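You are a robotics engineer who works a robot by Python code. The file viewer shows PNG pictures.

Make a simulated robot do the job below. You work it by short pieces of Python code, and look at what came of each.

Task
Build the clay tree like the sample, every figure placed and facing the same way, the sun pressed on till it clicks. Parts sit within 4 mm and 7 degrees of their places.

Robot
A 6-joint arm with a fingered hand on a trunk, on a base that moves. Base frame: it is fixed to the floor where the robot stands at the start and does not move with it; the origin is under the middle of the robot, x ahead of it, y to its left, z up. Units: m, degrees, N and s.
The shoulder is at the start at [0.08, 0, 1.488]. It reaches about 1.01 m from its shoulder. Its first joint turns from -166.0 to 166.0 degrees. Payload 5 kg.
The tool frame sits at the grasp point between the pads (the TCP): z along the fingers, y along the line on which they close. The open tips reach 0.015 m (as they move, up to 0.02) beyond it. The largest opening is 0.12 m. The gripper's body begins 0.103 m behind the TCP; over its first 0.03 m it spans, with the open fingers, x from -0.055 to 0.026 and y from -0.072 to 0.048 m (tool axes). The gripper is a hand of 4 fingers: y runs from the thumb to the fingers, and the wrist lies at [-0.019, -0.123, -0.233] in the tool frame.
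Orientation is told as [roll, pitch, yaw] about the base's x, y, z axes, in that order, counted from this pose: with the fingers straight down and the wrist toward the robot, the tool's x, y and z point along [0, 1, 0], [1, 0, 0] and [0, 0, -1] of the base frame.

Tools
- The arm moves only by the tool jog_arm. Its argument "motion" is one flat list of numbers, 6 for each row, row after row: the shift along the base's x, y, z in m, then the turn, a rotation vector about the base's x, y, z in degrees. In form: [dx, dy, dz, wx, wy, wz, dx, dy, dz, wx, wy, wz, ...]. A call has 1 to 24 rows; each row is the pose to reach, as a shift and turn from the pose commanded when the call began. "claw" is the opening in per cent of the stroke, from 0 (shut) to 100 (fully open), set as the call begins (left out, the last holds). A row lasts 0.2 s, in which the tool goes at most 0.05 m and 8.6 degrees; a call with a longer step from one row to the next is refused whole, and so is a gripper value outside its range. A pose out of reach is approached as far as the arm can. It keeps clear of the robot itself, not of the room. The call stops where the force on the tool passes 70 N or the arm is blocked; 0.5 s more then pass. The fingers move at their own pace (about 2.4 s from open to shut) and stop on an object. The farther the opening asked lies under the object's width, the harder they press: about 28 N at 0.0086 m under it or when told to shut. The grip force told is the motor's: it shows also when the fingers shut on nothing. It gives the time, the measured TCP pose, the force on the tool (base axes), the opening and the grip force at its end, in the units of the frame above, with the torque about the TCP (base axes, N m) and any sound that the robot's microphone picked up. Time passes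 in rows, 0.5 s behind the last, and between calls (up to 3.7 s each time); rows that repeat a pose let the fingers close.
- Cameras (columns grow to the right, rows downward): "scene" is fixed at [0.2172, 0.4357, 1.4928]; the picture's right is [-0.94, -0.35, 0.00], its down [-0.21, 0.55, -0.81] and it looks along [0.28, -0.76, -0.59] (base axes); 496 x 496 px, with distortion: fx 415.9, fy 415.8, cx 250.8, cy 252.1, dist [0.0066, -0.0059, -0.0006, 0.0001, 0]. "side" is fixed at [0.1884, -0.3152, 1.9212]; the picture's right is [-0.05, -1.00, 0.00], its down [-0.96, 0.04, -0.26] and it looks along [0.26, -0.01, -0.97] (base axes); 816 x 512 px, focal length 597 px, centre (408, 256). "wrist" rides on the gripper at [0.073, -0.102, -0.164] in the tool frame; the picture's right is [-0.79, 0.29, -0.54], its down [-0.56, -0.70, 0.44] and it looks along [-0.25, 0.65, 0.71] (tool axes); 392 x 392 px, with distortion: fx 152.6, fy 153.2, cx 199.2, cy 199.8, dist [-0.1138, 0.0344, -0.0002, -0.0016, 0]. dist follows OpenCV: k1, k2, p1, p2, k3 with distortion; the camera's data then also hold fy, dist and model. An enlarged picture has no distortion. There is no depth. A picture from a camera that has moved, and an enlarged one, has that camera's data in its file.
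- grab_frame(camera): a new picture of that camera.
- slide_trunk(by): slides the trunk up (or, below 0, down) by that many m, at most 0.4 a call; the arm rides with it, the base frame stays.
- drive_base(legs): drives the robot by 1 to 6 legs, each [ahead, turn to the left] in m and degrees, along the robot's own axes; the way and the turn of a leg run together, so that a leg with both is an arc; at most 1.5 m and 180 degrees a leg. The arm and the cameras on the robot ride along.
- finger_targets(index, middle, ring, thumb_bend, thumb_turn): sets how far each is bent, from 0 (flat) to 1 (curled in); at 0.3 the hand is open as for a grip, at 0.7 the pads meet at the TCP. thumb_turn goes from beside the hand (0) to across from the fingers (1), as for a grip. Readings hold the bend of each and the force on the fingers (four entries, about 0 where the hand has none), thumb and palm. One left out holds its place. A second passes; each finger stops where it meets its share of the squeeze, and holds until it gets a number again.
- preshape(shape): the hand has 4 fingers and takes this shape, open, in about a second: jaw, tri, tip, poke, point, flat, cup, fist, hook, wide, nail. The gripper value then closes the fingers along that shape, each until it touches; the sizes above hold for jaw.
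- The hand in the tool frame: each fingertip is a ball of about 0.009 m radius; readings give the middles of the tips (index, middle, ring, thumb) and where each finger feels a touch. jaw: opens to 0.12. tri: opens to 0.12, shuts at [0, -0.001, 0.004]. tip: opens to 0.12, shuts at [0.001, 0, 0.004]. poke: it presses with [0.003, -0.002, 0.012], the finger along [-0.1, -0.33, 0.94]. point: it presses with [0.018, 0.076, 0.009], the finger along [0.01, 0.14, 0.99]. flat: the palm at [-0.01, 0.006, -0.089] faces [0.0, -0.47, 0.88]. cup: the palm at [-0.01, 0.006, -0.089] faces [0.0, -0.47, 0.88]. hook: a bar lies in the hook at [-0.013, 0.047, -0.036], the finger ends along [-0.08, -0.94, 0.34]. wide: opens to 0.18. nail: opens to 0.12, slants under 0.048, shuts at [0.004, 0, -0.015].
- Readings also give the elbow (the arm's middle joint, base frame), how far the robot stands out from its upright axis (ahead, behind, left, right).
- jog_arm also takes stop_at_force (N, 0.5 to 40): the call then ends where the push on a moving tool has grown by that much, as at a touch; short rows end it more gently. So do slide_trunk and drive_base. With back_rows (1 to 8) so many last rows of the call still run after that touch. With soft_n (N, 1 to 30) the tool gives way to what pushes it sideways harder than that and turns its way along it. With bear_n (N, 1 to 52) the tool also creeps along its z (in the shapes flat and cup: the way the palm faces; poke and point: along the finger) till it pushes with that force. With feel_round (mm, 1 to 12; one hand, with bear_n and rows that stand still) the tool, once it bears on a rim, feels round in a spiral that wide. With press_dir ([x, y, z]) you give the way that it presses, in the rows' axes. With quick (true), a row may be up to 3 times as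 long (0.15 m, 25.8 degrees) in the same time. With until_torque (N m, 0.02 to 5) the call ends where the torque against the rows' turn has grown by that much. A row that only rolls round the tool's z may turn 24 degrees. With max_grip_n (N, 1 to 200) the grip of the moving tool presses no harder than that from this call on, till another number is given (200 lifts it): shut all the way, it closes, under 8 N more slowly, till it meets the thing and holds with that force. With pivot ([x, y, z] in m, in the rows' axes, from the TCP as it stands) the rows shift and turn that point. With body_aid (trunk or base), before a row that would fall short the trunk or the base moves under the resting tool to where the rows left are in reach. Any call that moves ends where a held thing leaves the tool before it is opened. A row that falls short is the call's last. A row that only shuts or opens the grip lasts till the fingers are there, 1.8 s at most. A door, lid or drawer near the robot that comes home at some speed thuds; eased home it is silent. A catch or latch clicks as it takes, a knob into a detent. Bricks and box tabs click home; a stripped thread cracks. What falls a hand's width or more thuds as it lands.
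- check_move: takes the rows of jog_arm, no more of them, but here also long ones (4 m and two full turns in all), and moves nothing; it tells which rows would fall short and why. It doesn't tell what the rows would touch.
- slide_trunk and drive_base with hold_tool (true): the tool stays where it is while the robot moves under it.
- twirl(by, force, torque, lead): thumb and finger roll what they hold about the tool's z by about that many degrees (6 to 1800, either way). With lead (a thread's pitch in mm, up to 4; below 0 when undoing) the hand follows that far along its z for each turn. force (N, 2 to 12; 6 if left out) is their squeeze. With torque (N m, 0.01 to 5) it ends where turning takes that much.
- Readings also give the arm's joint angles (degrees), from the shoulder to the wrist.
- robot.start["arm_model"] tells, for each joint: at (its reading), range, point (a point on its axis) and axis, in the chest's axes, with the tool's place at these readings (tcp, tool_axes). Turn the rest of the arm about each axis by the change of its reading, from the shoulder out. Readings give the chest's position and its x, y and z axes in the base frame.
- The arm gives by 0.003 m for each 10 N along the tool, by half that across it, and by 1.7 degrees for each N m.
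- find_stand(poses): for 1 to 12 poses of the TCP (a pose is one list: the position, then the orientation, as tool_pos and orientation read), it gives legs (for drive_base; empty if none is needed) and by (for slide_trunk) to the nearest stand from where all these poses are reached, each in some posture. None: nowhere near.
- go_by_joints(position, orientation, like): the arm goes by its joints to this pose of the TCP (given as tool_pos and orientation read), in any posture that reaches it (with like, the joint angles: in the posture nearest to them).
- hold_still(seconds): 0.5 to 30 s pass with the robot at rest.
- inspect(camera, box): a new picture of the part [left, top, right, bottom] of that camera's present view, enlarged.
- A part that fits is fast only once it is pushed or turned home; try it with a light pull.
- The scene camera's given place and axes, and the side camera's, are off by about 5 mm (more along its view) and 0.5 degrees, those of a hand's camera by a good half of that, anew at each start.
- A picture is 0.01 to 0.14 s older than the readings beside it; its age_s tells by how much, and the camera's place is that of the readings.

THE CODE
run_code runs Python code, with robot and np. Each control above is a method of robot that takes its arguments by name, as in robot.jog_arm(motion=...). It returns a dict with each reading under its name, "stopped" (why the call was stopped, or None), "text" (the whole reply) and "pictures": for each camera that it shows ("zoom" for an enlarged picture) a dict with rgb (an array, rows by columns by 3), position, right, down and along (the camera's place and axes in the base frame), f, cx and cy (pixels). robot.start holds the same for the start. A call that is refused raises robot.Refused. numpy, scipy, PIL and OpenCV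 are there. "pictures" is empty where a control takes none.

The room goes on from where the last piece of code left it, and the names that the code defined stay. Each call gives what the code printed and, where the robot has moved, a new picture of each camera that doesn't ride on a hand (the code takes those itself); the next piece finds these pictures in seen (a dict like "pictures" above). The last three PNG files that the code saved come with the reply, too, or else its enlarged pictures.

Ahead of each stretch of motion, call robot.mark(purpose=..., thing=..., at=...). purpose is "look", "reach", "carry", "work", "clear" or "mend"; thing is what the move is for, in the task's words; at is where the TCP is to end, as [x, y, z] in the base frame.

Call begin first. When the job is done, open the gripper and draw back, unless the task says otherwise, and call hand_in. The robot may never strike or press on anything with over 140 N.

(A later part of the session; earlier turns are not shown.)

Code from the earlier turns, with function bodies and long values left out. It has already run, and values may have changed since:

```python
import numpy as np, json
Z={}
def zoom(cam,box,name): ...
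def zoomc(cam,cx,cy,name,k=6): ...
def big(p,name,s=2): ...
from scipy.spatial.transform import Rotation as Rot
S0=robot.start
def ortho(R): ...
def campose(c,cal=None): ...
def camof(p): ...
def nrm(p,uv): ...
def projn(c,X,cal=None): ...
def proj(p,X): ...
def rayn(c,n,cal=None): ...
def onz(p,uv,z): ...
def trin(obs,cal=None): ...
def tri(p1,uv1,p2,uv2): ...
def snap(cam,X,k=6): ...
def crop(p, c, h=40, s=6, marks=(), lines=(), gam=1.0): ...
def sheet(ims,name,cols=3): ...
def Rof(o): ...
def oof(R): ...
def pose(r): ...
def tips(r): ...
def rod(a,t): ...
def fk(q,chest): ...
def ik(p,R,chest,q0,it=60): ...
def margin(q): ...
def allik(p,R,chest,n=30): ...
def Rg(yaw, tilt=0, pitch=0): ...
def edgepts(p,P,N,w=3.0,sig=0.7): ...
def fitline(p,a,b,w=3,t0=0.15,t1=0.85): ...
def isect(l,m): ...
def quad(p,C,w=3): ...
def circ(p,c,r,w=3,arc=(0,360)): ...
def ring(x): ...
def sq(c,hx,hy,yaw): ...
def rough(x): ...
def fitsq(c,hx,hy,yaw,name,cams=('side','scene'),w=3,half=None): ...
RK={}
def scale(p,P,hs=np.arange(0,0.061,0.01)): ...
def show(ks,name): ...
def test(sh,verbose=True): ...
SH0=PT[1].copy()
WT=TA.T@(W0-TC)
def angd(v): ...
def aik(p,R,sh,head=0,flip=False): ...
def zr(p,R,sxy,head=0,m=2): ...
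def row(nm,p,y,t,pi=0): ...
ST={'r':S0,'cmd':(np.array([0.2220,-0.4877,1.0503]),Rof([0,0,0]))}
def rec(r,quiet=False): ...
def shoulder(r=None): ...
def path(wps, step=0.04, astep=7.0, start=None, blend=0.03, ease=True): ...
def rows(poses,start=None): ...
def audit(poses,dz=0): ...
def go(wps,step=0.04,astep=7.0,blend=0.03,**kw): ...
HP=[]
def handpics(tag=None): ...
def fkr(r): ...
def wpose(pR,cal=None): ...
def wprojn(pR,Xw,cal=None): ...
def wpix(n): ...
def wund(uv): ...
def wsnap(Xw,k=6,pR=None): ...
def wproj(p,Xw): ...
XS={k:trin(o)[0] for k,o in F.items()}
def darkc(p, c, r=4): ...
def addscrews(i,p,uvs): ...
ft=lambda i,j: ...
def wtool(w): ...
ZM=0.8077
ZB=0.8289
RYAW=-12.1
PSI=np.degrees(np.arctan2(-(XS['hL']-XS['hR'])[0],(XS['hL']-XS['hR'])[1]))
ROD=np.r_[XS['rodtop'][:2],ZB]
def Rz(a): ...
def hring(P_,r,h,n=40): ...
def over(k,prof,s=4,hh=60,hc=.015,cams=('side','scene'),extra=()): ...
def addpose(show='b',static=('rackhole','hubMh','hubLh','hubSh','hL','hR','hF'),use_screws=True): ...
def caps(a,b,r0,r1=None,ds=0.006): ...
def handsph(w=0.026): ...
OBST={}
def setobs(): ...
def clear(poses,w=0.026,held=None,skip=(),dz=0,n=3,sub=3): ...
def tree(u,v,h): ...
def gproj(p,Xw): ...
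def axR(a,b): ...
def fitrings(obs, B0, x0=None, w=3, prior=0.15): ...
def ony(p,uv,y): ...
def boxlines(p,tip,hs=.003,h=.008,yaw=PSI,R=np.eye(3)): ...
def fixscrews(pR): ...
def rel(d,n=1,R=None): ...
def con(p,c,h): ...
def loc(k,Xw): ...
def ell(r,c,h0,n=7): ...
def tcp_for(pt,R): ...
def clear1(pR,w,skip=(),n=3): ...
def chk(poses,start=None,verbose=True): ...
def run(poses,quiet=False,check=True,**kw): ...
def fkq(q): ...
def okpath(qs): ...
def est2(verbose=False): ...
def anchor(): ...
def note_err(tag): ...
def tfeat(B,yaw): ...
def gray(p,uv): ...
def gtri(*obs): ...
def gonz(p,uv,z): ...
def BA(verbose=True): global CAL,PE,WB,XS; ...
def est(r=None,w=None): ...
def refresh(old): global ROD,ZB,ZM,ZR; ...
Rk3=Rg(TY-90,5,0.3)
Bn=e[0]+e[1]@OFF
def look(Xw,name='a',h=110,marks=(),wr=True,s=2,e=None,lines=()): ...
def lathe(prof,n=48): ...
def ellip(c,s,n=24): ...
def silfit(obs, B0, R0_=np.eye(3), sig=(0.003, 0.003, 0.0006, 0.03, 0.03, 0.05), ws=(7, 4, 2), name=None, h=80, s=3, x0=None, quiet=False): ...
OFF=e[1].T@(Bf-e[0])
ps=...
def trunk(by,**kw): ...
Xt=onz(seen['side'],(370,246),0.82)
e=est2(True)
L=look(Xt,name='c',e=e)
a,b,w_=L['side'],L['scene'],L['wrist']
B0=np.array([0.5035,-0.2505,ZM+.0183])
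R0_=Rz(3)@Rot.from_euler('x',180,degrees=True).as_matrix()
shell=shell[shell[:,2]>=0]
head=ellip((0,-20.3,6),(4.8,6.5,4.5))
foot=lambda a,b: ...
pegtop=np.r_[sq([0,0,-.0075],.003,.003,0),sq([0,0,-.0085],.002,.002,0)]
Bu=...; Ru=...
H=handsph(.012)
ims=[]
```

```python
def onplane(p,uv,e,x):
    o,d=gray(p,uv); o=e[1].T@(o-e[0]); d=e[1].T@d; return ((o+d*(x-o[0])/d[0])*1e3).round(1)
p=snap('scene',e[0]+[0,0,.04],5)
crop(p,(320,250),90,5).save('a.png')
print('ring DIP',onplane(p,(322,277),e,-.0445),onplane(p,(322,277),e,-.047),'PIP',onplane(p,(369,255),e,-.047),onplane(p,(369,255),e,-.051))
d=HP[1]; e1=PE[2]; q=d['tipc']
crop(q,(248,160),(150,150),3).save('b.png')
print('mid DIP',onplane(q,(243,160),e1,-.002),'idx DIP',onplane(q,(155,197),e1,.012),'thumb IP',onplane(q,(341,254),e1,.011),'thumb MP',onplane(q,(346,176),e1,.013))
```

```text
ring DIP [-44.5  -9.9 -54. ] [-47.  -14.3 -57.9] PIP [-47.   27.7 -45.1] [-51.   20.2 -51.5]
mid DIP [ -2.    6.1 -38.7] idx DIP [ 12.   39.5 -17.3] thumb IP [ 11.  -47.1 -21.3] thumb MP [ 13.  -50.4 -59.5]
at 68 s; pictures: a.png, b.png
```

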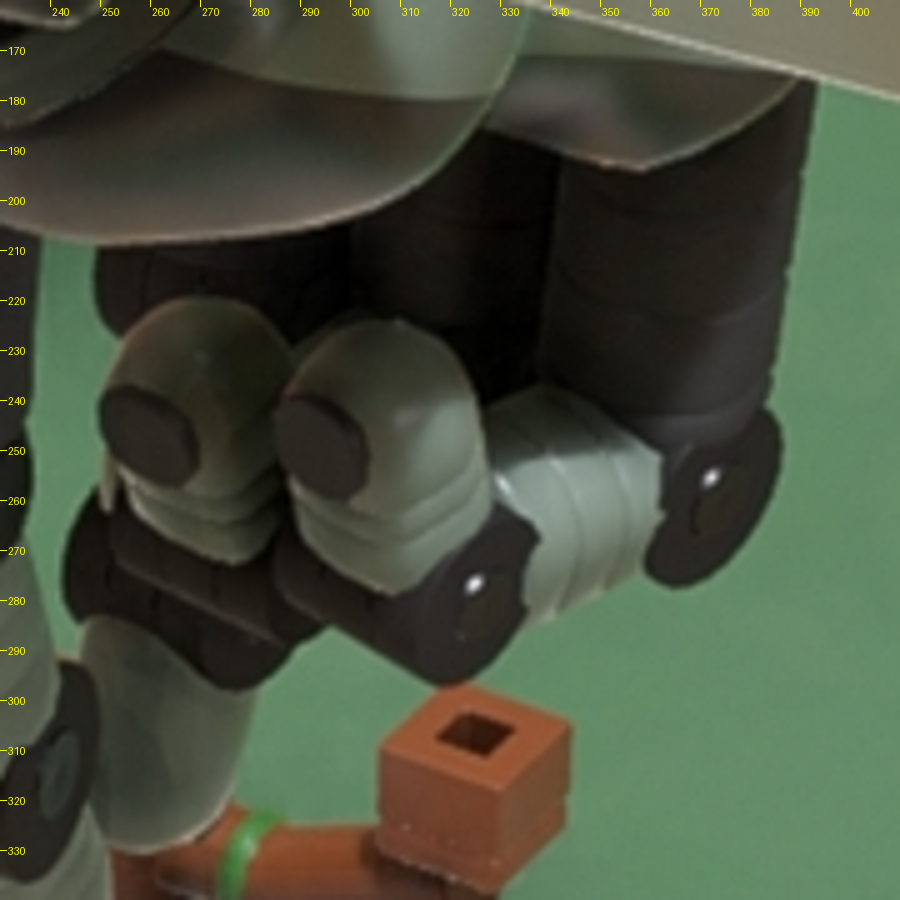

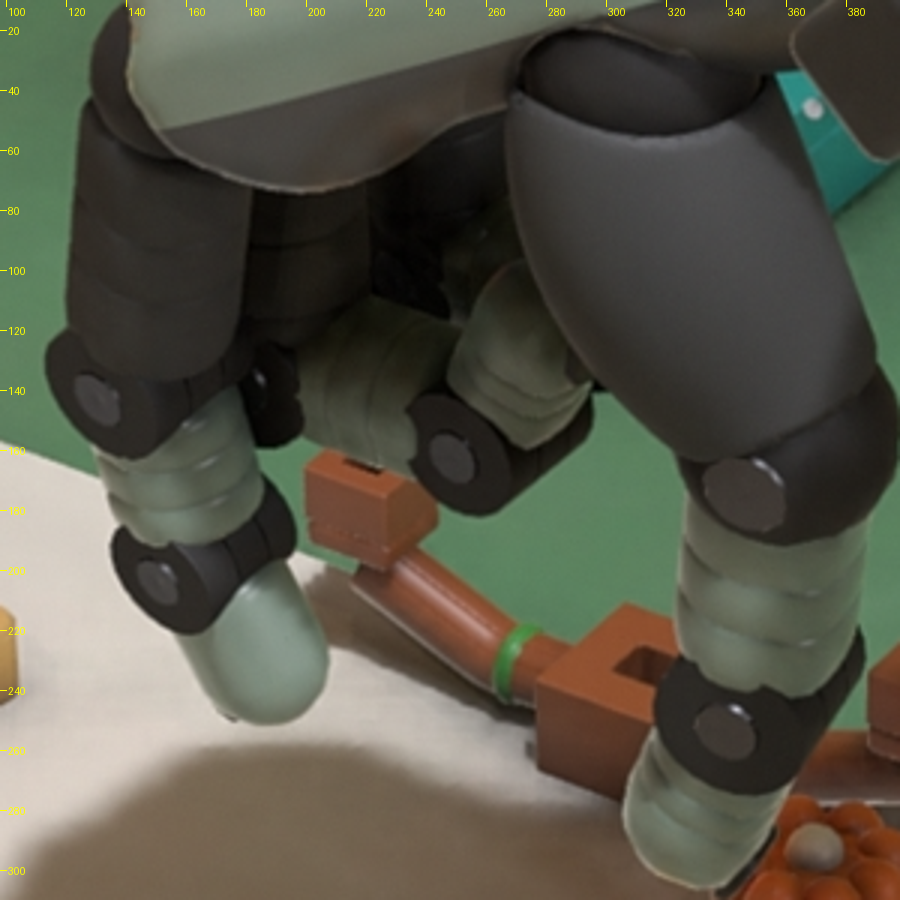

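```python
def handsph(w=0.026):
    e=(w-0.026)/2; H={}
    i1=(.002,.031+e*.8,-.016); i2=(.005,.042+e*.55,-.041); t1=(0,-.035-e*1.0,-.019); t2=(0,-.043-e*.7,-.058)
    H['itip']=caps((.0005,.021+e,.005),i1,.009,.0095); H['index']=np.r_[caps(i1,i2,.011),caps(i2,(.012,.035,-.09),.012)]
    H['ttip']=caps((0,-.023-e,.0035),t1,.0097,.011); H['thumb']=np.r_[caps(t1,t2,.0125,.015),caps(t2,(0,-.03,-.1),.016,.023)]
    H['curl']=np.concatenate([np.r_[caps((x-.002,.037,-.092+dz),(x,.033,-.04+dz),.0125),caps((x,.033,-.04+dz),(x2,.005,-.038+dz),.0125,.0115),caps((x2,.005,-.038+dz),(x2,-.004,-.055+dz),.0105,.0095)] for x,x2,dz in((-.014,-.012,0),(-.039,-.035,-.007))])
    H['palm']=np.concatenate([caps((x,.03,-.1),(x,-.05,-.14),.02,.022) for x in(.008,-.015,-.038)])
    H['wrist']=caps((-.019,-.06,-.15),(-.019,-.123,-.233),.038,.05,.012)
    H['cam']=caps((.079,-.11,-.177),(.02,-.09,-.18),.022,.012)
    return H
sd=S0['pictures']['side']
for i,u in enumerate(((298,78),(289,117),(279,156),(391,151),(428,157),(465,162))):
    P_=onz(sd,u,ZM+.010); OBST['pin%d'%i]=caps(np.r_[P_[:2],ZM+.004],np.r_[P_[:2],ZM+.009],.0055)
TB=[onz(sd,u,ZM-.001) for u in((114,281),(684,375),(697,83),(195,10))]
sb=[onz(Z['sm1'],u,ZB) for u in((183,174),(148,492))]; print(sb)
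SYAW=np.degrees(np.arctan2(-(XS['syel']-XS['sred'])[0],(XS['syel']-XS['sred'])[1])); sc_=(XS['syel']+XS['sred'])/2
BOX={'table':(np.r_[np.mean(TB,0)[:2],ZM-.02],(.305,.545,.02),-11.9),'base':(tree(0,0,-.011),(.0595,.09,.011),PSI),'sbase':(np.r_[sc_[:2],ZB-.011],(.06,.09,.011),SYAW),
 'rack1':(RK['empty']-[0,0,.005],(.014,.267,.005),RYAW),'rack2':(RK['turtle']-[0,0,.005],(.014,.267,.005),RYAW)}
print([(Rz(-PSI)@(onz(Z['s_base'],u,ZB)-ROD)).round(4) for u in((184,67),(647,166),(612,460))],SYAW)
OBST.pop('turtle',None)
def dists(p,R,w,held=None,dz=0,arm=True):
    H=handsph(w); sh,h=shoulder(); sh=sh+[0,0,dz]
    if held is not None: H['held']=held
    Hw={k:np.c_[p+v[:,:3]@R.T,v[:,3]] for k,v in H.items()}; out={}
    q=aik(p,R,sh,h) if arm else None
    if q is not None:
        el=Rz(h)@(fk(q,np.zeros(3))[2][2]-SH0)+sh; Hw['arm']=caps(p+R@WT,el,.05,.065,.02)
    for k,v in Hw.items():
        c=v[:,:3].mean(0); rad=np.linalg.norm(v[:,:3]-c,axis=1).max()+v[:,3].max()
        for o,S in OBST.items():
            if (np.linalg.norm(S[:,:3]-c,axis=1)-S[:,3]).min()>rad+.05: continue
            out[(k,o)]=(np.linalg.norm(v[:,None,:3]-S[None,:,:3],axis=2)-v[:,None,3]-S[None,:,3]).min()
        for o,(bc,bh,by) in BOX.items():
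            l=np.abs((v[:,:3]-bc)@Rz(by))-bh; out[(k,o)]=(np.linalg.norm(np.maximum(l,0),axis=1)+np.minimum(l.max(1),0)-v[:,3]).min()
    return out
def clear(poses,w=0.026,held=None,skip=(),dz=0,n=4,sub=2,start=None,quiet=False):
    best={}; pp=[]
    for a,b in zip([start or ST['cmd']]+list(poses),poses): pp+=[(a[0]+(b[0]-a[0])*t,b[1] if t>.5 else a[1]) for t in np.arange(1,sub+1)/sub]
    for i,(p,R) in enumerate(pp):
        for k,d in dists(p,R,w,held,dz).items():
            if k[1] in skip or k in skip: continue
            if d<best.get(k,(9,))[0]: best[k]=(d,i//sub)
    out=sorted(best.items(),key=lambda kv:kv[1][0])[:n]
    if not quiet: print('clearance',[('%s-%s'%k,round(v[0]*1e3),v[1]) for k,v in out])
    return out[0][1][0] if not quiet else out
def clear1(pR,w,skip=(),n=4,**kw): return clear([pR],w,skip=skip,n=n,sub=1,start=pR,**kw)
def jm(q): return -99 if q is None else min(margin(q),q[1]+16,q[2]-12)
TIPT=[('itip','table'),('ttip','table')]
sh,h=shoulder(); res=[]
for x in np.arange(.40,.80,.03):
  for y in np.arange(-.58,.12,.03):
    P_=np.array([x,y,ZM+.013])
    if min((np.linalg.norm(S[:,:3]-P_,axis=1)-S[:,3]).min() for S in OBST.values())<.04: continue
    if min(np.linalg.norm(np.maximum(np.abs((P_-bc)@Rz(by))-bh,0)) for o,(bc,bh,by) in BOX.items() if o!='table')<.04: continue
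    for y1 in(-70,-40,-10,20,50):
        sc=[];jj=[]
        for R,w in((Rg(y1,-55),.046),(Rg(y1,44),.04),(Rg(y1-112.4,-15),.046)):
            p=tcp_for(P_,R); jj.append(max(jm(aik(p,R,sh+[0,0,dz],h)) for dz in(0,-.07,-.15)))
            if jj[-1]<1: break
            o=clear1((p,R),w,skip=TIPT+[('curl','table')],quiet=True)[0]; sc.append((round(o[1][0]*1e3),'%s-%s'%o[0]))
            if sc[-1][0]<6: break
        if len(sc)==3 and min(sc)[0]>=6: res.append((min(sc),round(x,2),round(y,2),y1,np.round(jj)))
for r_ in sorted(res,key=lambda r:-r[0][0])[:40]: print(r_)
```

```text
[array([ 0.7147, -0.6266,  0.8302]), array([ 0.6021, -0.6035,  0.8302])]
[array([0.0571, 0.09  , 0.    ]), array([ 0.0576, -0.0895,  0.    ]), array([-0.0575, -0.0895,  0.    ])] -11.992060019276668
((18, 'index-table'), np.float64(0.4), np.float64(0.08), 50, array([14., 21., 12.]))
((14, 'palm-yellow'), np.float64(0.4), np.float64(0.05), 50, array([10., 21., 11.]))
((14, 'palm-blue'), np.float64(0.4), np.float64(0.11), 50, array([18., 23., 15.]))
((13, 'index-table'), np.float64(0.4), np.float64(0.11), 20, array([22.,  7.,  9.]))
((12, 'index-table'), np.float64(0.4), np.float64(-0.52), -70, array([24.,  8.,  9.]))
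((12, 'index-table'), np.float64(0.4), np.float64(-0.52), -10, array([ 4., 24., 23.]))
((12, 'index-table'), np.float64(0.4), np.float64(-0.1), 20, array([7., 7., 4.]))
((12, 'index-table'), np.float64(0.4), np.float64(-0.07), 20, array([10.,  6.,  3.]))
((12, 'index-table'), np.float64(0.4), np.float64(-0.04), 20, array([14.,  5.,  3.]))
((12, 'index-table'), np.float64(0.4), np.float64(-0.01), 20, array([18.,  4.,  4.]))
((12, 'index-table'), np.float64(0.4), np.float64(0.02), 20, array([23.,  4.,  5.]))
((12, 'index-table'), np.float64(0.4), np.float64(0.05), 20, array([28.,  5.,  7.]))
((12, 'index-table'), np.float64(0.4), np.float64(0.08), 20, array([30.,  6., 10.]))
((12, 'index-S'), np.float64(0.43), np.float64(-0.52), -10, array([ 7., 27., 24.]))
((12, 'index-table'), np.float64(0.46), np.float64(0.11), -10, array([7., 6., 6.]))
((11, 'curl-yellow'), np.float64(0.4), np.float64(0.02), 50, array([ 6., 20., 10.]))
((11, 'curl-yellow'), np.float64(0.43), np.float64(0.08), 20, array([27., 10., 13.]))
((10, 'cam-leafA'), np.float64(0.4), np.float64(-0.49), -40, array([16., 19., 12.]))
((10, 'palm-purple'), np.float64(0.4), np.float64(-0.49), -10, array([ 2., 23., 20.]))
((10, 'index-leafA'), np.float64(0.4), np.float64(-0.22), -10, array([9., 1., 1.]))
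((10, 'cam-sample'), np.float64(0.46), np.float64(-0.52), -40, array([27., 27.,  6.]))
((8, 'thumb-purple'), np.float64(0.4), np.float64(-0.49), -70, array([25.,  4., 10.]))
((7, 'curl-yellow'), np.float64(0.43), np.float64(0.05), 20, array([30.,  9., 11.]))
((7, 'palm-yellow'), np.float64(0.43), np.float64(0.05), 50, array([11., 26., 14.]))
at 68 s; pictures: none, as the robot has not moved
```

```python
BOX['base']=(tree(0,0,-.011),(.0575,.09,.011),PSI)
for x,y,y1 in((.42,-.52,-15),(.42,-.525,-20),(.425,-.52,-12)):
    P_=np.array([x,y,ZM+.013]); print(x,y,y1)
    for R,w in((Rg(y1,-57),.046),(Rg(y1,46),.04),(Rg(y1-112.4,-15),.046)):
        p=tcp_for(P_,R); print('   ',[round(jm(aik(p,R,sh+[0,0,dz],h))) for dz in(0,-.07,-.15)],end=' '); clear1((p,R),w,skip=TIPT,n=5)
R0g=Rg(-110,-15,0.5); mid=np.array([0.504,-0.251,0.8218]); g=tcp_for(mid,R0g)
print(aik(g,R0g,sh,h)); clear1((g,R0g),.046,n=8)
```

```text
0.42 -0.52 -15
    [8, 4, 1] clearance [('index-table', 12, 0), ('thumb-table', 14, 0), ('index-S', 16, 0), ('palm-purple', 17, 0), ('thumb-purple', 22, 0)]
    [-99, 28, 18] clearance [('curl-table', 8, 0), ('curl-base', 11, 0), ('thumb-table', 16, 0), ('palm-base', 17, 0), ('index-table', 17, 0)]
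    [22, 10, -1] clearance [('index-table', 21, 0), ('thumb-table', 23, 0), ('thumb-S', 45, 0), ('curl-table', 46, 0), ('ttip-S', 47, 0)]
0.42 -0.525 -20
    [11, 6, 4] clearance [('index-table', 12, 0), ('thumb-table', 14, 0), ('index-S', 14, 0), ('palm-S', 16, 0), ('palm-purple', 20, 0)]
    [-99, 30, 21] clearance [('curl-base', 6, 0), ('curl-table', 8, 0), ('thumb-table', 16, 0), ('palm-base', 17, 0), ('index-table', 17, 0)]
    [21, 9, -2] clearance [('index-table', 21, 0), ('thumb-table', 23, 0), ('index-base', 45, 0), ('curl-table', 46, 0), ('thumb-S', 47, 0)]
0.425 -0.52 -12
    [8, 3, 1] clearance [('index-table', 12, 0), ('thumb-table', 14, 0), ('index-S', 14, 0), ('palm-purple', 17, 0), ('thumb-purple', 22, 0)]
    [-99, 27, 17] clearance [('curl-table', 8, 0), ('curl-base', 13, 0), ('thumb-table', 16, 0), ('palm-base', 17, 0), ('index-table', 17, 0)]
    [23, 12, 1] clearance [('index-table', 21, 0), ('thumb-table', 23, 0), ('thumb-S', 41, 0), ('ttip-S', 44, 0), ('curl-table', 46, 0)]
[ -17.5275   20.1971   53.5954  -27.7858 -102.8288  112.0705]
clearance [('itip-table', 3, 0), ('ttip-table', 4, 0), ('curl-leafA', 5, 0), ('itip-rack2', 6, 0), ('ttip-rack2', 14, 0), ('ttip-rack1', 18, 0), ('index-rack2', 19, 0), ('thumb-rack1', 20, 0)]
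at 68 s; pictures: none, as the robot has not moved
```

```python
r=rec(robot.hold_still(seconds=0.5),True); e=est2(True); ST['cmd']=(e[0],Rof(r['orientation']))
ps=path([(g+[0,-.01,.085],R0g),(g+[0,0,.05],R0g),(g+[0,0,.03],R0g)],step=.035,blend=.015); audit(ps); assert clear(ps,.046)>.003
robot.mark(purpose='mend',thing='turtle',at=g.tolist())
run(ps,claw=40); e=note_err('mend hover'); ST['cmd']=(e[0],R0g)
run(path([(g+[0,0,.015],R0g),(g,R0g)],step=.008,ease=False,blend=0),stop_at_force=4); e=note_err('mend grasp')
T=e[0]+np.array(ST['r']['fingertips'])@e[1].T; print(T[[0,3]])
L=look(mid,marks=[T[0],T[3]],e=e,h=110,s=3)
```

```text
screw shift mm [-0.44 -0.13 -0.15]
rows 6 margin -0.6 qmin [ -18.    6.   62.  -38. -116.  101.] qmax [ -14.   18.   90.  -28. -104.  109.] maxstep 7.0
clearance [('itip-leafA', 25, 5), ('itip-rack2', 26, 5), ('ttip-leafA', 27, 5), ('curl-leafA', 30, 5)]
t 71.1 stop None p [ 0.5039 -0.2527  0.8554] o [-15.0, -0.4, -109.8] p-cmd mm [-0.3 -0.1 -0.7] F [0.5, 0.5, 0.7] w 0.0467 g 0.2 q [-17.7, 18.6, 0.0, 61.3, -28.5, -108.2, 109.2] chest [0.0169, -0.1917, 1.5555]
    ["joints allow a turn about the tool's z of: [40.0, -220.0]"]
screw shift mm [-0.51  0.31 -0.17]
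mend hover est-cmd mm [ 0.7 -0.8 -1.1] deg [ 0.06 -0.04  0.05]
t 72.6 stop None p [ 0.5014 -0.2517  0.8262] o [-15.0, -0.4, -109.8] p-cmd mm [-2.8  0.9  0.1] F [0.0, 0.5, 0.1] w 0.0467 g 0.0 q [-18.0, 20.1, 0.0, 54.0, -27.6, -103.2, 112.3] chest [0.0169, -0.1918, 1.5555]
    ["joints allow a turn about the tool's z of: [20.0, -210.0]"]
screw shift mm [-0.48  0.7  -0.12]
mend grasp est-cmd mm [-1.6  1.2  0.9] deg [ 0.06 -0.05  0.05]
[[ 0.4903 -0.2817  0.8228]
 [ 0.5131 -0.2191  0.8224]]
at 73 s; pictures: scene, side, a.png
```

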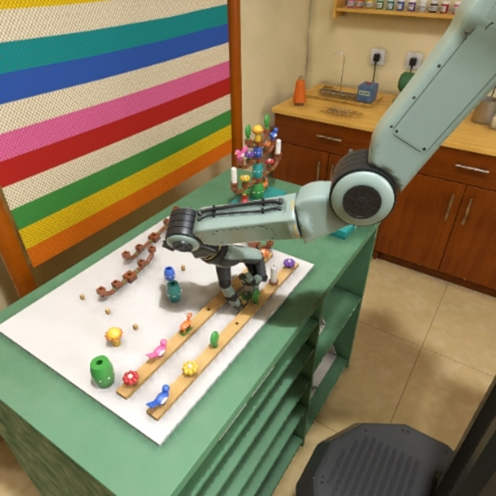

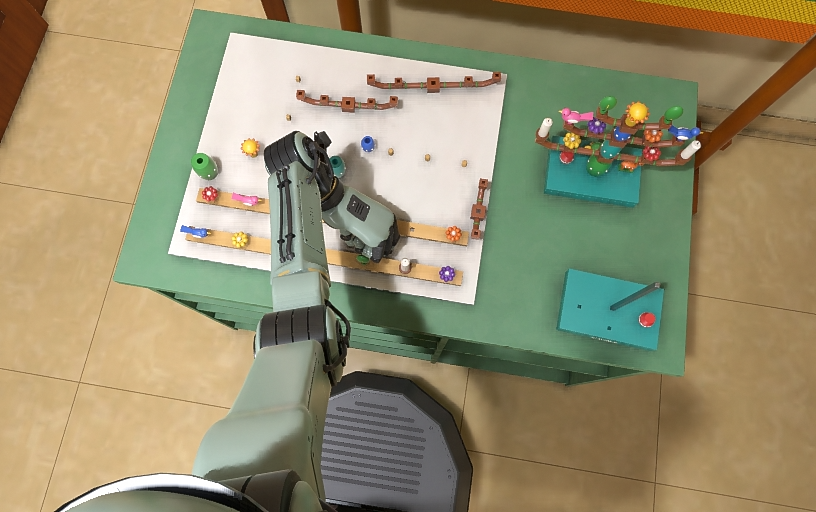

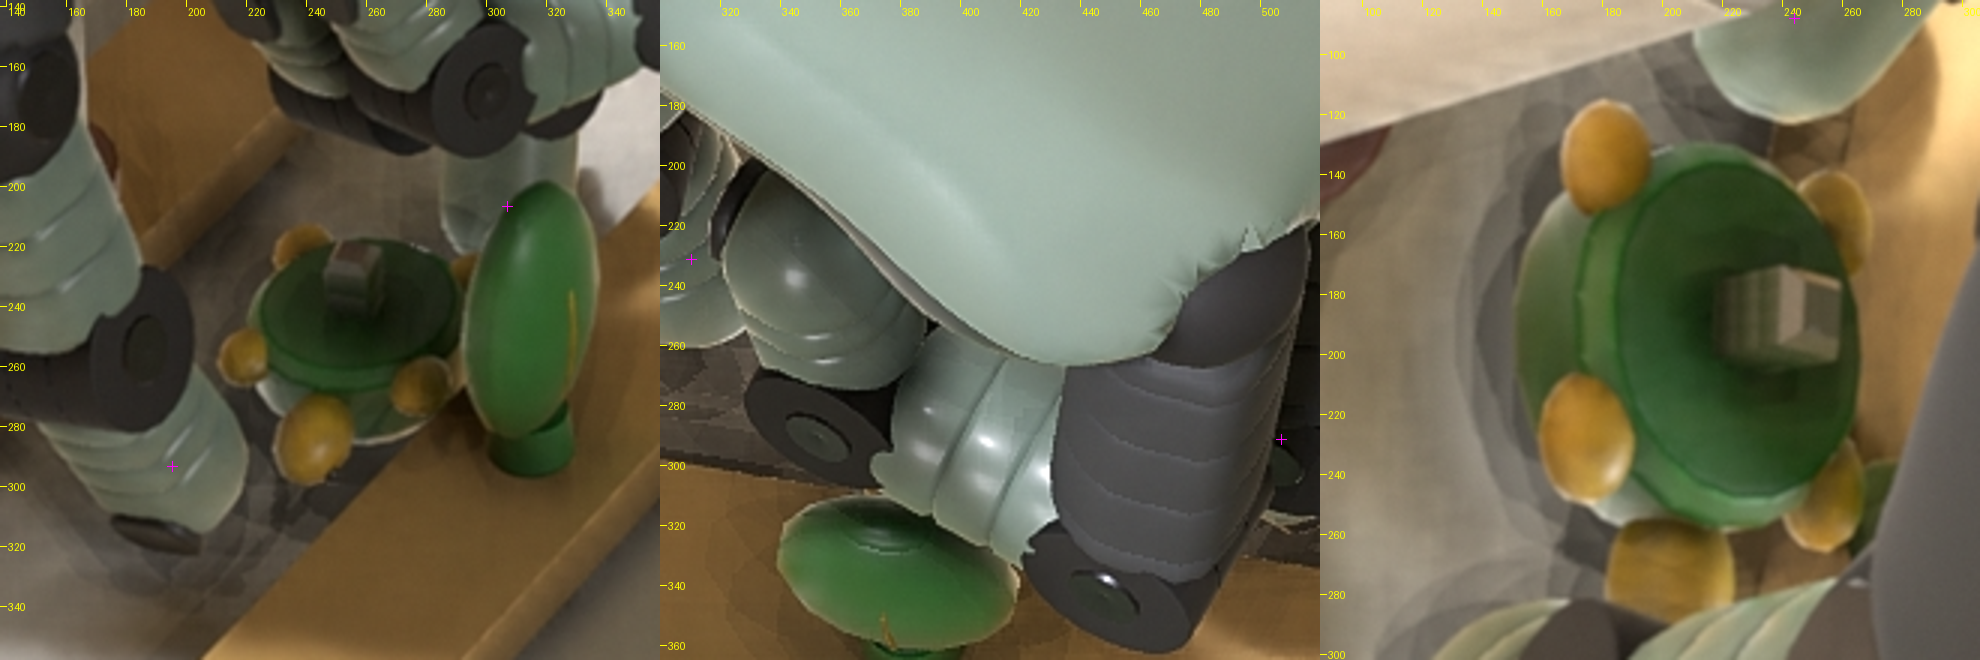

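```python
run(rel([.0014,-.001,-.0008]),quiet=True)
r=run([ST['cmd']]*5,claw=0,max_grip_n=14); print(r['fingertips'],r['finger forces'])
e=est2(True); T=e[0]+np.array(ST['r']['fingertips'])@e[1].T; print(T[[0,3]])
L=look(mid,marks=[T[0],T[3]],e=e,h=110,s=3)
```

```text
t 75.5 stop None p [ 0.504  -0.2525  0.8261] o [-14.9, -0.3, -109.8] p-cmd mm [-1.6  1.1  0.8] F [-0.3, 0.8, 1.2] w 0.0294 g 14.1 q [-17.9, 20.4, 0.0, 53.4, -27.6, -102.8, 112.3] chest [0.0169, -0.1917, 1.5555]
    ['mean force: [0.11, 0.05, -0.07]', 'touch: [[0.0008, 0.0154, 0.0045], -, -, [-0.0001, -0.0176, 0.0019]]', "joints allow a turn about the tool's z of: [20.0, -210.0]"]
[[0.0025, 0.0225, 0.0045], [-0.0114, -0.0027, -0.069], [-0.0334, -0.0062, -0.0768], [0.0002, -0.0244, 0.0025]] [11.7, 0.0, 0.0, 0.0, 12.0, 0.1]
screw shift mm [-0.49  0.11 -0.17]
[[ 0.4983 -0.2737  0.8216]
 [ 0.5125 -0.2289  0.8239]]
at 76 s; pictures: scene, side, a.png
```

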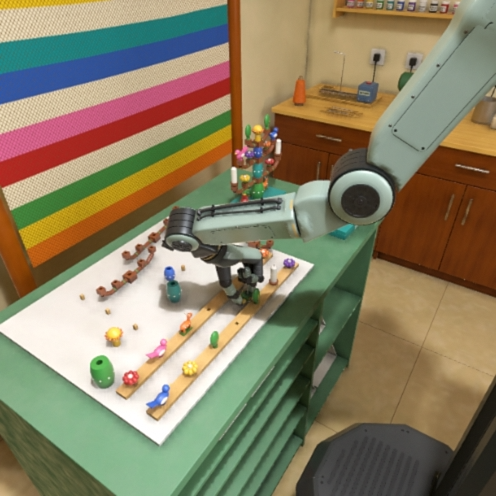

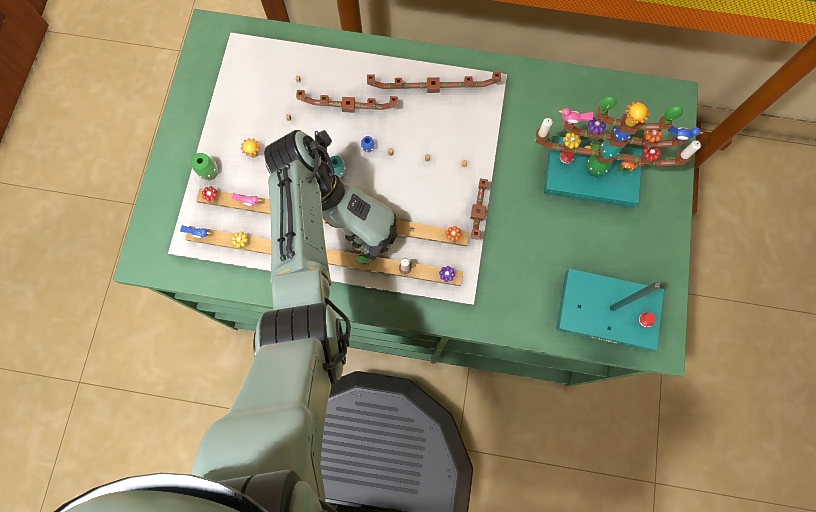

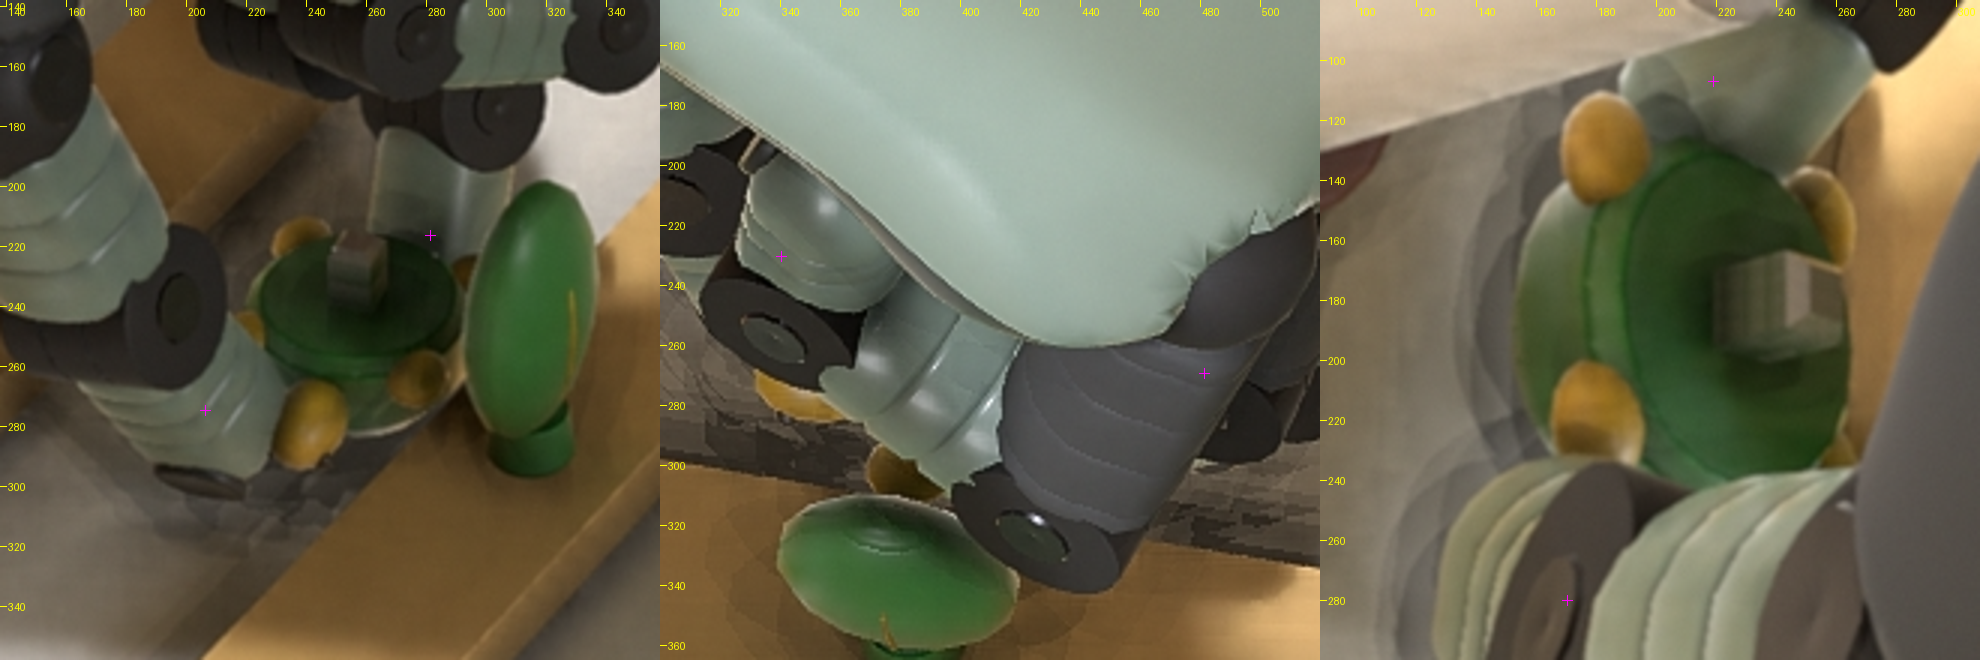

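```python
Y1=-15; PF=np.array([.42,-.52,ZM-.001])
print([round(jm(aik(tcp_for(PF+[0,0,.013],Rg(Y1,46)),Rg(Y1,46),sh+[0,0,dz],h))) for dz in(-.03,-.045,-.06)])
ST['cmd']=(e[0],R0g); c=e[0]
R0s=Rg(Y1-112.4,-15,.5); off0=R0g.T@(np.r_[Bu[:2],ZM]-c); gs=PF-R0s@off0
ps=path([(c+[.004,0,.012],R0g)],step=.007,ease=False)
ps+=path([(c+[.008,-.01,.05],R0g),(np.array([.485,-.37,.885]),R0g),(np.array([.455,-.47,.888]),Rg(-120,-15,.5)),(gs+[0,0,.063],R0s)],start=ps[-1],step=.035,blend=.02)
audit(ps); hd=caps(off0+R0g.T@[0,0,.011],off0+R0g.T@[0,0,.012],.016)
cl=clear(ps[1:],.03,held=hd,n=5,start=ps[0]); assert cl>0.0
robot.mark(purpose='mend',thing='turtle',at=gs.tolist())
run(ps); trunk(-.055); e=note_err('set hover'); ST['cmd']=(e[0],R0s); print(e[0]-gs)
run(path([(np.r_[e[0][:2],gs[2]-.003],R0s)],step=.003,ease=False),stop_at_force=2); e=est2(); print(e[0]-gs)
L=look(PF+[0,0,.012],e=e,h=110,s=3)
```

```text
[20, 28, 29]
rows 13 margin 4.5 qmin [ -18.   14.   55.  -36. -110.   90.] qmax [  18.   20.   73.  -28. -104.  112.] maxstep 6.0
clearance [('held-table', 4, 0), ('held-rack2', 5, 0), ('held-leafA', 6, 0), ('held-candleB', 12, 4), ('itip-table', 13, 0)]
t 78.6 stop None p [ 0.4238 -0.5246  0.8871] o [-15.2, -0.3, -127.2] p-cmd mm [-0.5 -2.9 -1.4] F [-0.9, 0.5, -0.5] w 0.0286 g 14.2 q [17.8, 18.5, 0.0, 67.0, -35.9, -103.4, 90.2] chest [0.0172, -0.192, 1.5555]
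    ['touch: [[0.0006, 0.0163, 0.0041], -, -, [0.0006, -0.0168, 0.0026]]', "joints allow a turn about the tool's z of: [40.0, -200.0]"]
t 79.8 stop None p [ 0.4249 -0.5216  0.8326] o [-15.2, -0.5, -127.1] p-cmd mm [ 0.6  0.1 -0.9] F [-0.8, 0.8, -0.6] w 0.0277 g 13.9 q [17.7, 18.4, 0.0, 66.9, -36.1, -103.2, 90.3] chest [0.0156, -0.1907, 1.5018]
    ['touch: [[0.0016, 0.0159, 0.0036], -, -, [0.0004, -0.0168, 0.0025]]']
screw shift mm [-0.36 -0.53  0.02]
set hover est-cmd mm [ 0.  -1.5 -1. ] deg [0.06 0.14 0.19]
[ 0.     -0.0015  0.007 ]
t 80.9 stop None p [ 0.4242 -0.5238  0.8208] o [-15.2, -0.5, -127.1] p-cmd mm [-0.1 -0.6 -1.7] F [-0.6, 0.4, -0.1] w 0.0277 g 13.4 q [17.7, 18.7, 0.0, 64.7, -35.8, -101.7, 91.4] chest [0.0158, -0.1909, 1.5018]
    ['touch: [[0.0002, 0.0161, 0.0038], -, -, [-0.0006, -0.0174, 0.0033]]', "joints allow a turn about the tool's z of: [40.0, -190.0]"]
[-0.0004 -0.0008 -0.0036]
at 81 s; pictures: scene, side, a.png
```

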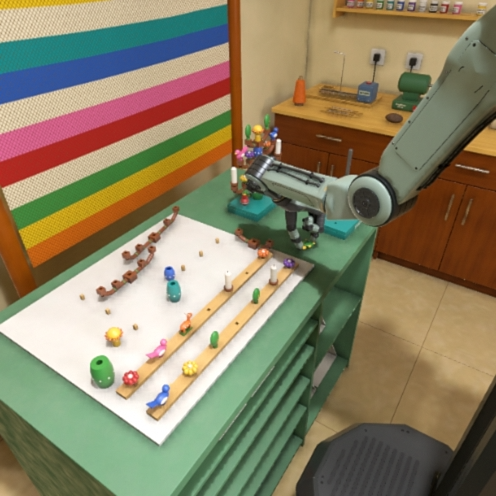

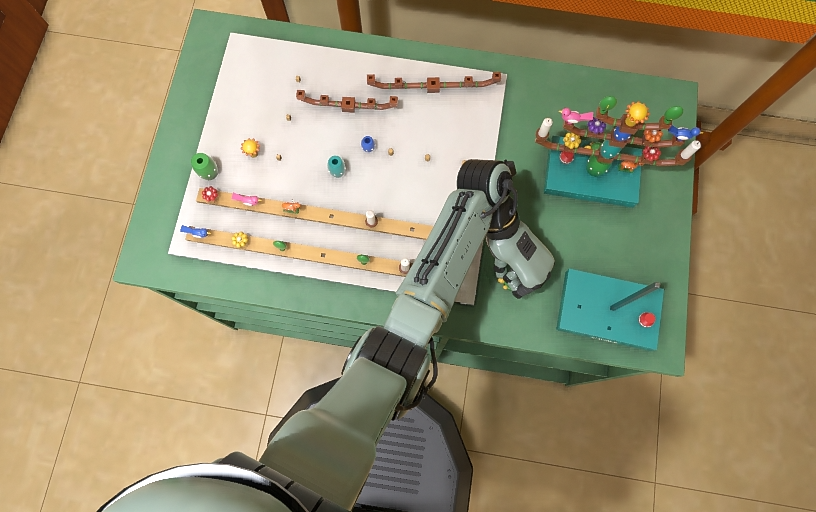

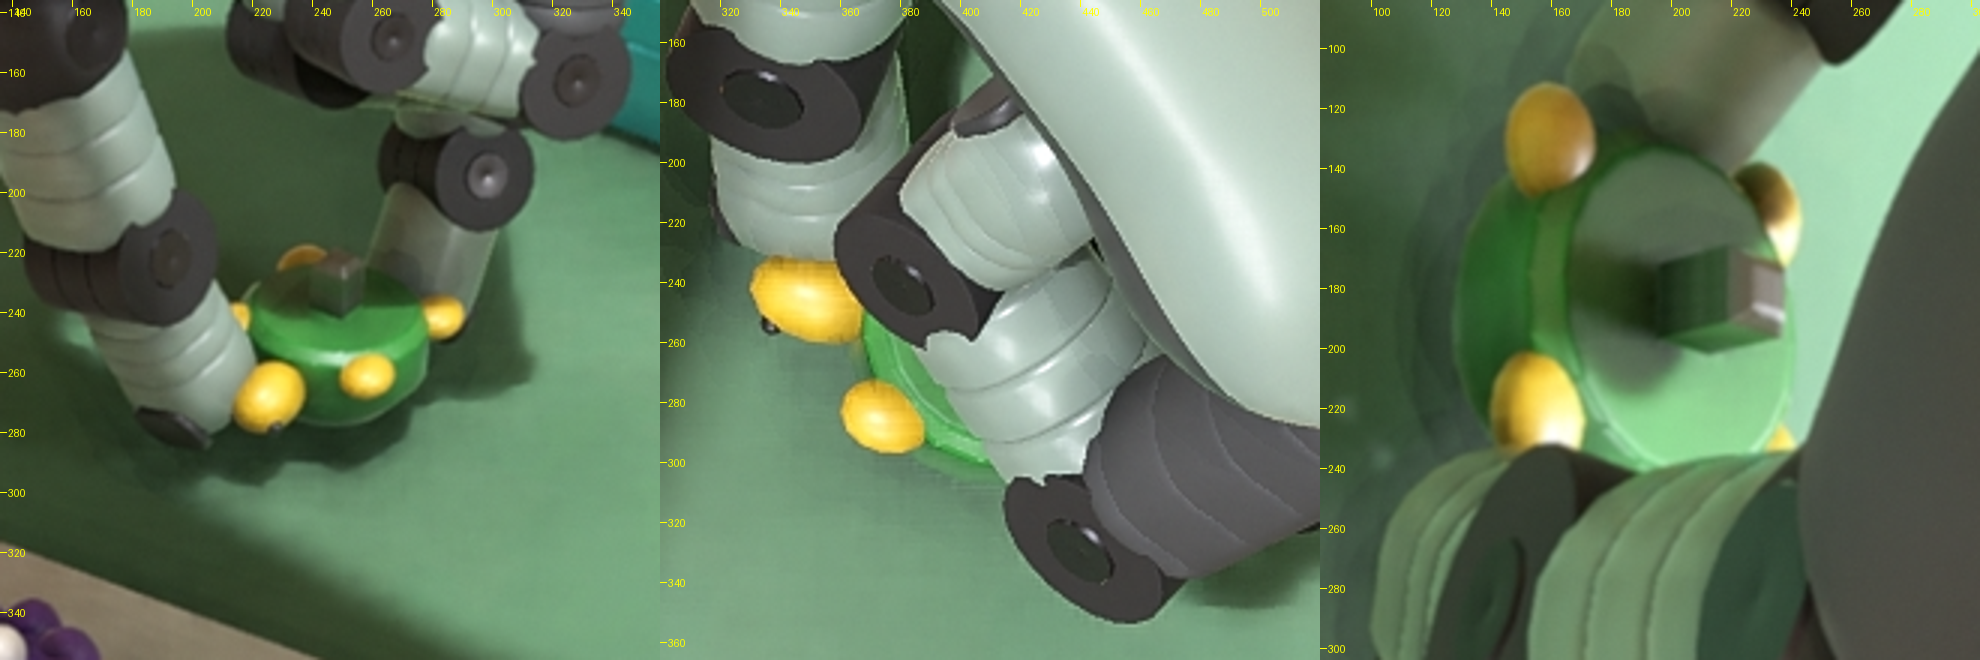

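```python
print('table corner',gtri((Z['c_base'],(435,338)),(S0['pictures']['side'],(684.3,375.3))))
run(rel([0,0,-.006],3),stop_at_force=2); e=est2(); print(e[0]-gs,e[0])
```

```text
table corner (array([ 0.2345, -0.8301,  0.7985]), np.float64(0.001365457695753428))
t 82.4 stop stopped in row 3: the force on the tool changed by as much as was asked; the commanded pose now lies on the row's line, as far along as the tool got p [ 0.424  -0.5234  0.8162] o [-15.2, -0.5, -127.1] p-cmd mm [0. 0. 0.] F [0.5, 0.3, 1.0] w 0.0291 g 14.2 q [17.8, 19.1, 0.0, 63.2, -35.7, -100.8, 92.0] chest [0.0157, -0.1908, 1.5018]
    ['touch: [[0.0009, 0.0158, 0.0028], -, -, [0.0005, -0.0169, 0.0019]]', "joints allow a turn about the tool's z of: [40.0, -190.0]", "stopped in row 3: the force on the tool changed by as much as was asked; the commanded pose now lies on the row's line, as far along as the tool got"]
[ 0.0001 -0.002  -0.0087] [ 0.4244 -0.5237  0.8168]
at 82 s; pictures: scene, side, 383_zoom.png
```

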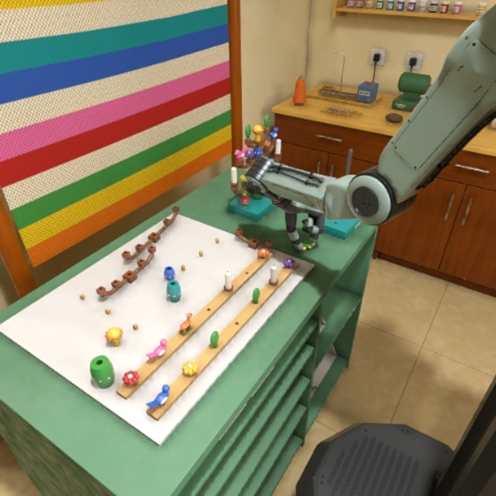

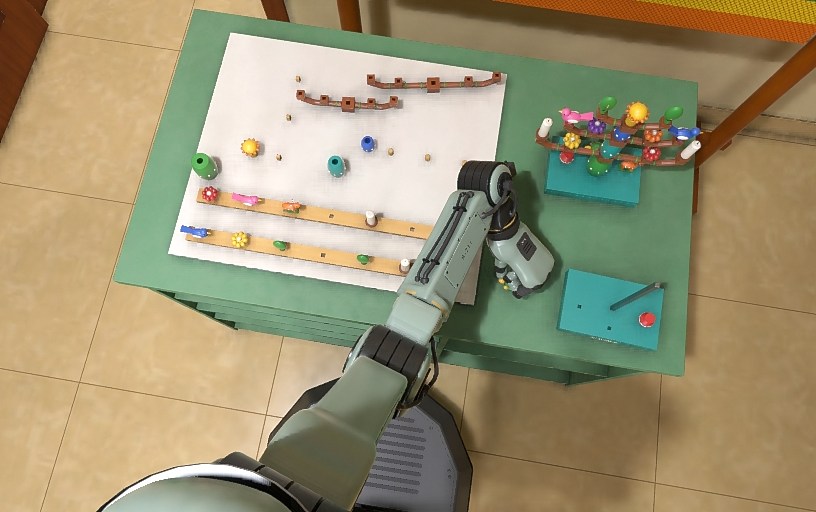

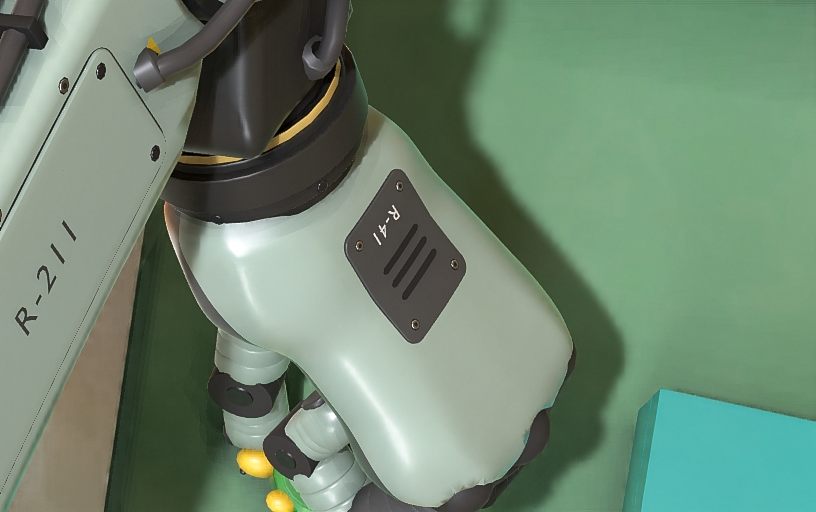

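```python
ZT=0.8002
TB=[onz(sd,u,ZT) for u in((114,281),(684,375),(697,83),(195,10))]; MT=[onz(sd,u,ZM) for u in((168.5,254),(474,304),(507,74),(231,33))]; print(np.array(MT))
BOX['table']=(np.r_[np.mean(TB,0)[:2],ZT-.02],(.306,.549,.02),-11.9)
BOX['mat']=(np.r_[np.mean(MT,0)[:2],ZM-.005],(np.linalg.norm(MT[1]-MT[2])/2,np.linalg.norm(MT[0]-MT[1])/2,.005),RYAW)
BOX['base']=(tree(0,0,-.015),(.0575,.09,.015),PSI)
TIPT+=[('itip','mat'),('ttip','mat')]
ST['cmd']=(e[0],R0s); c=e[0]; Pt=c+R0s@off0; print(Pt)
for R,w in((Rg(Y1,-55),.046),(Rg(Y1,45),.04)):
    p=tcp_for(np.r_[Pt[:2],ZT+.013],R); print(round(jm(aik(p,R,shoulder()[0],h))),end=' '); clear1((p,R),w,skip=TIPT,n=6)
ps=[(c,R0s)]*2+path([(c+[0,0,.03],R0s),(c+[0,0,.05],Rg(-60,-10))],step=.015,astep=8.4,blend=.008); audit(ps); assert clear(ps[3:],.046,start=ps[2],skip=TIPT)>.003
run(ps,claw=40); e=note_err('after set')
L=look(np.r_[Pt[:2],ZT+.012],e=e,h=110,s=3)
```

```text
[[ 0.5064  0.1379  0.809 ]
 [ 0.3836 -0.4477  0.809 ]
 [ 0.8708 -0.5515  0.809 ]
 [ 0.9946  0.0334  0.809 ]]
[ 0.4201 -0.522   0.7993]
5 clearance [('index-table', 12, 0), ('palm-purple', 14, 0), ('thumb-table', 14, 0), ('index-S', 15, 0), ('palm-S', 18, 0), ('thumb-purple', 20, 0)]
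31 clearance [('curl-base', 5, 0), ('curl-table', 9, 0), ('palm-base', 10, 0), ('thumb-table', 17, 0), ('index-table', 17, 0), ('wrist-rod', 35, 0)]
rows 14 margin 10.7 qmin [  17.   -4.   63.  -39. -104.   25.] qmax [ 24.  19. 102. -24. -68.  92.] maxstep 9.0
clearance [('index-table', 35, 0), ('thumb-mat', 35, 0), ('thumb-table', 36, 0), ('thumb-S', 43, 0)]
t 86.7 stop None p [ 0.4231 -0.5233  0.8675] o [-9.9, 0.0, -60.1] p-cmd mm [-1.3  0.4  0.7] F [-0.3, -0.5, -0.4] w 0.0487 g 0.1 q [23.6, -4.5, 0.0, 102.3, -24.4, -68.0, 25.2] chest [0.0158, -0.1908, 1.5018]
    ["joints allow a turn about the tool's z of: [100.0, -150.0]"]
screw shift mm [ 0.35  0.55 -0.02]
after set est-cmd mm [-0.2  1.3  1.4] deg [ 0.   -0.08 -0.15]
at 87 s; pictures: scene, side, a.png
```

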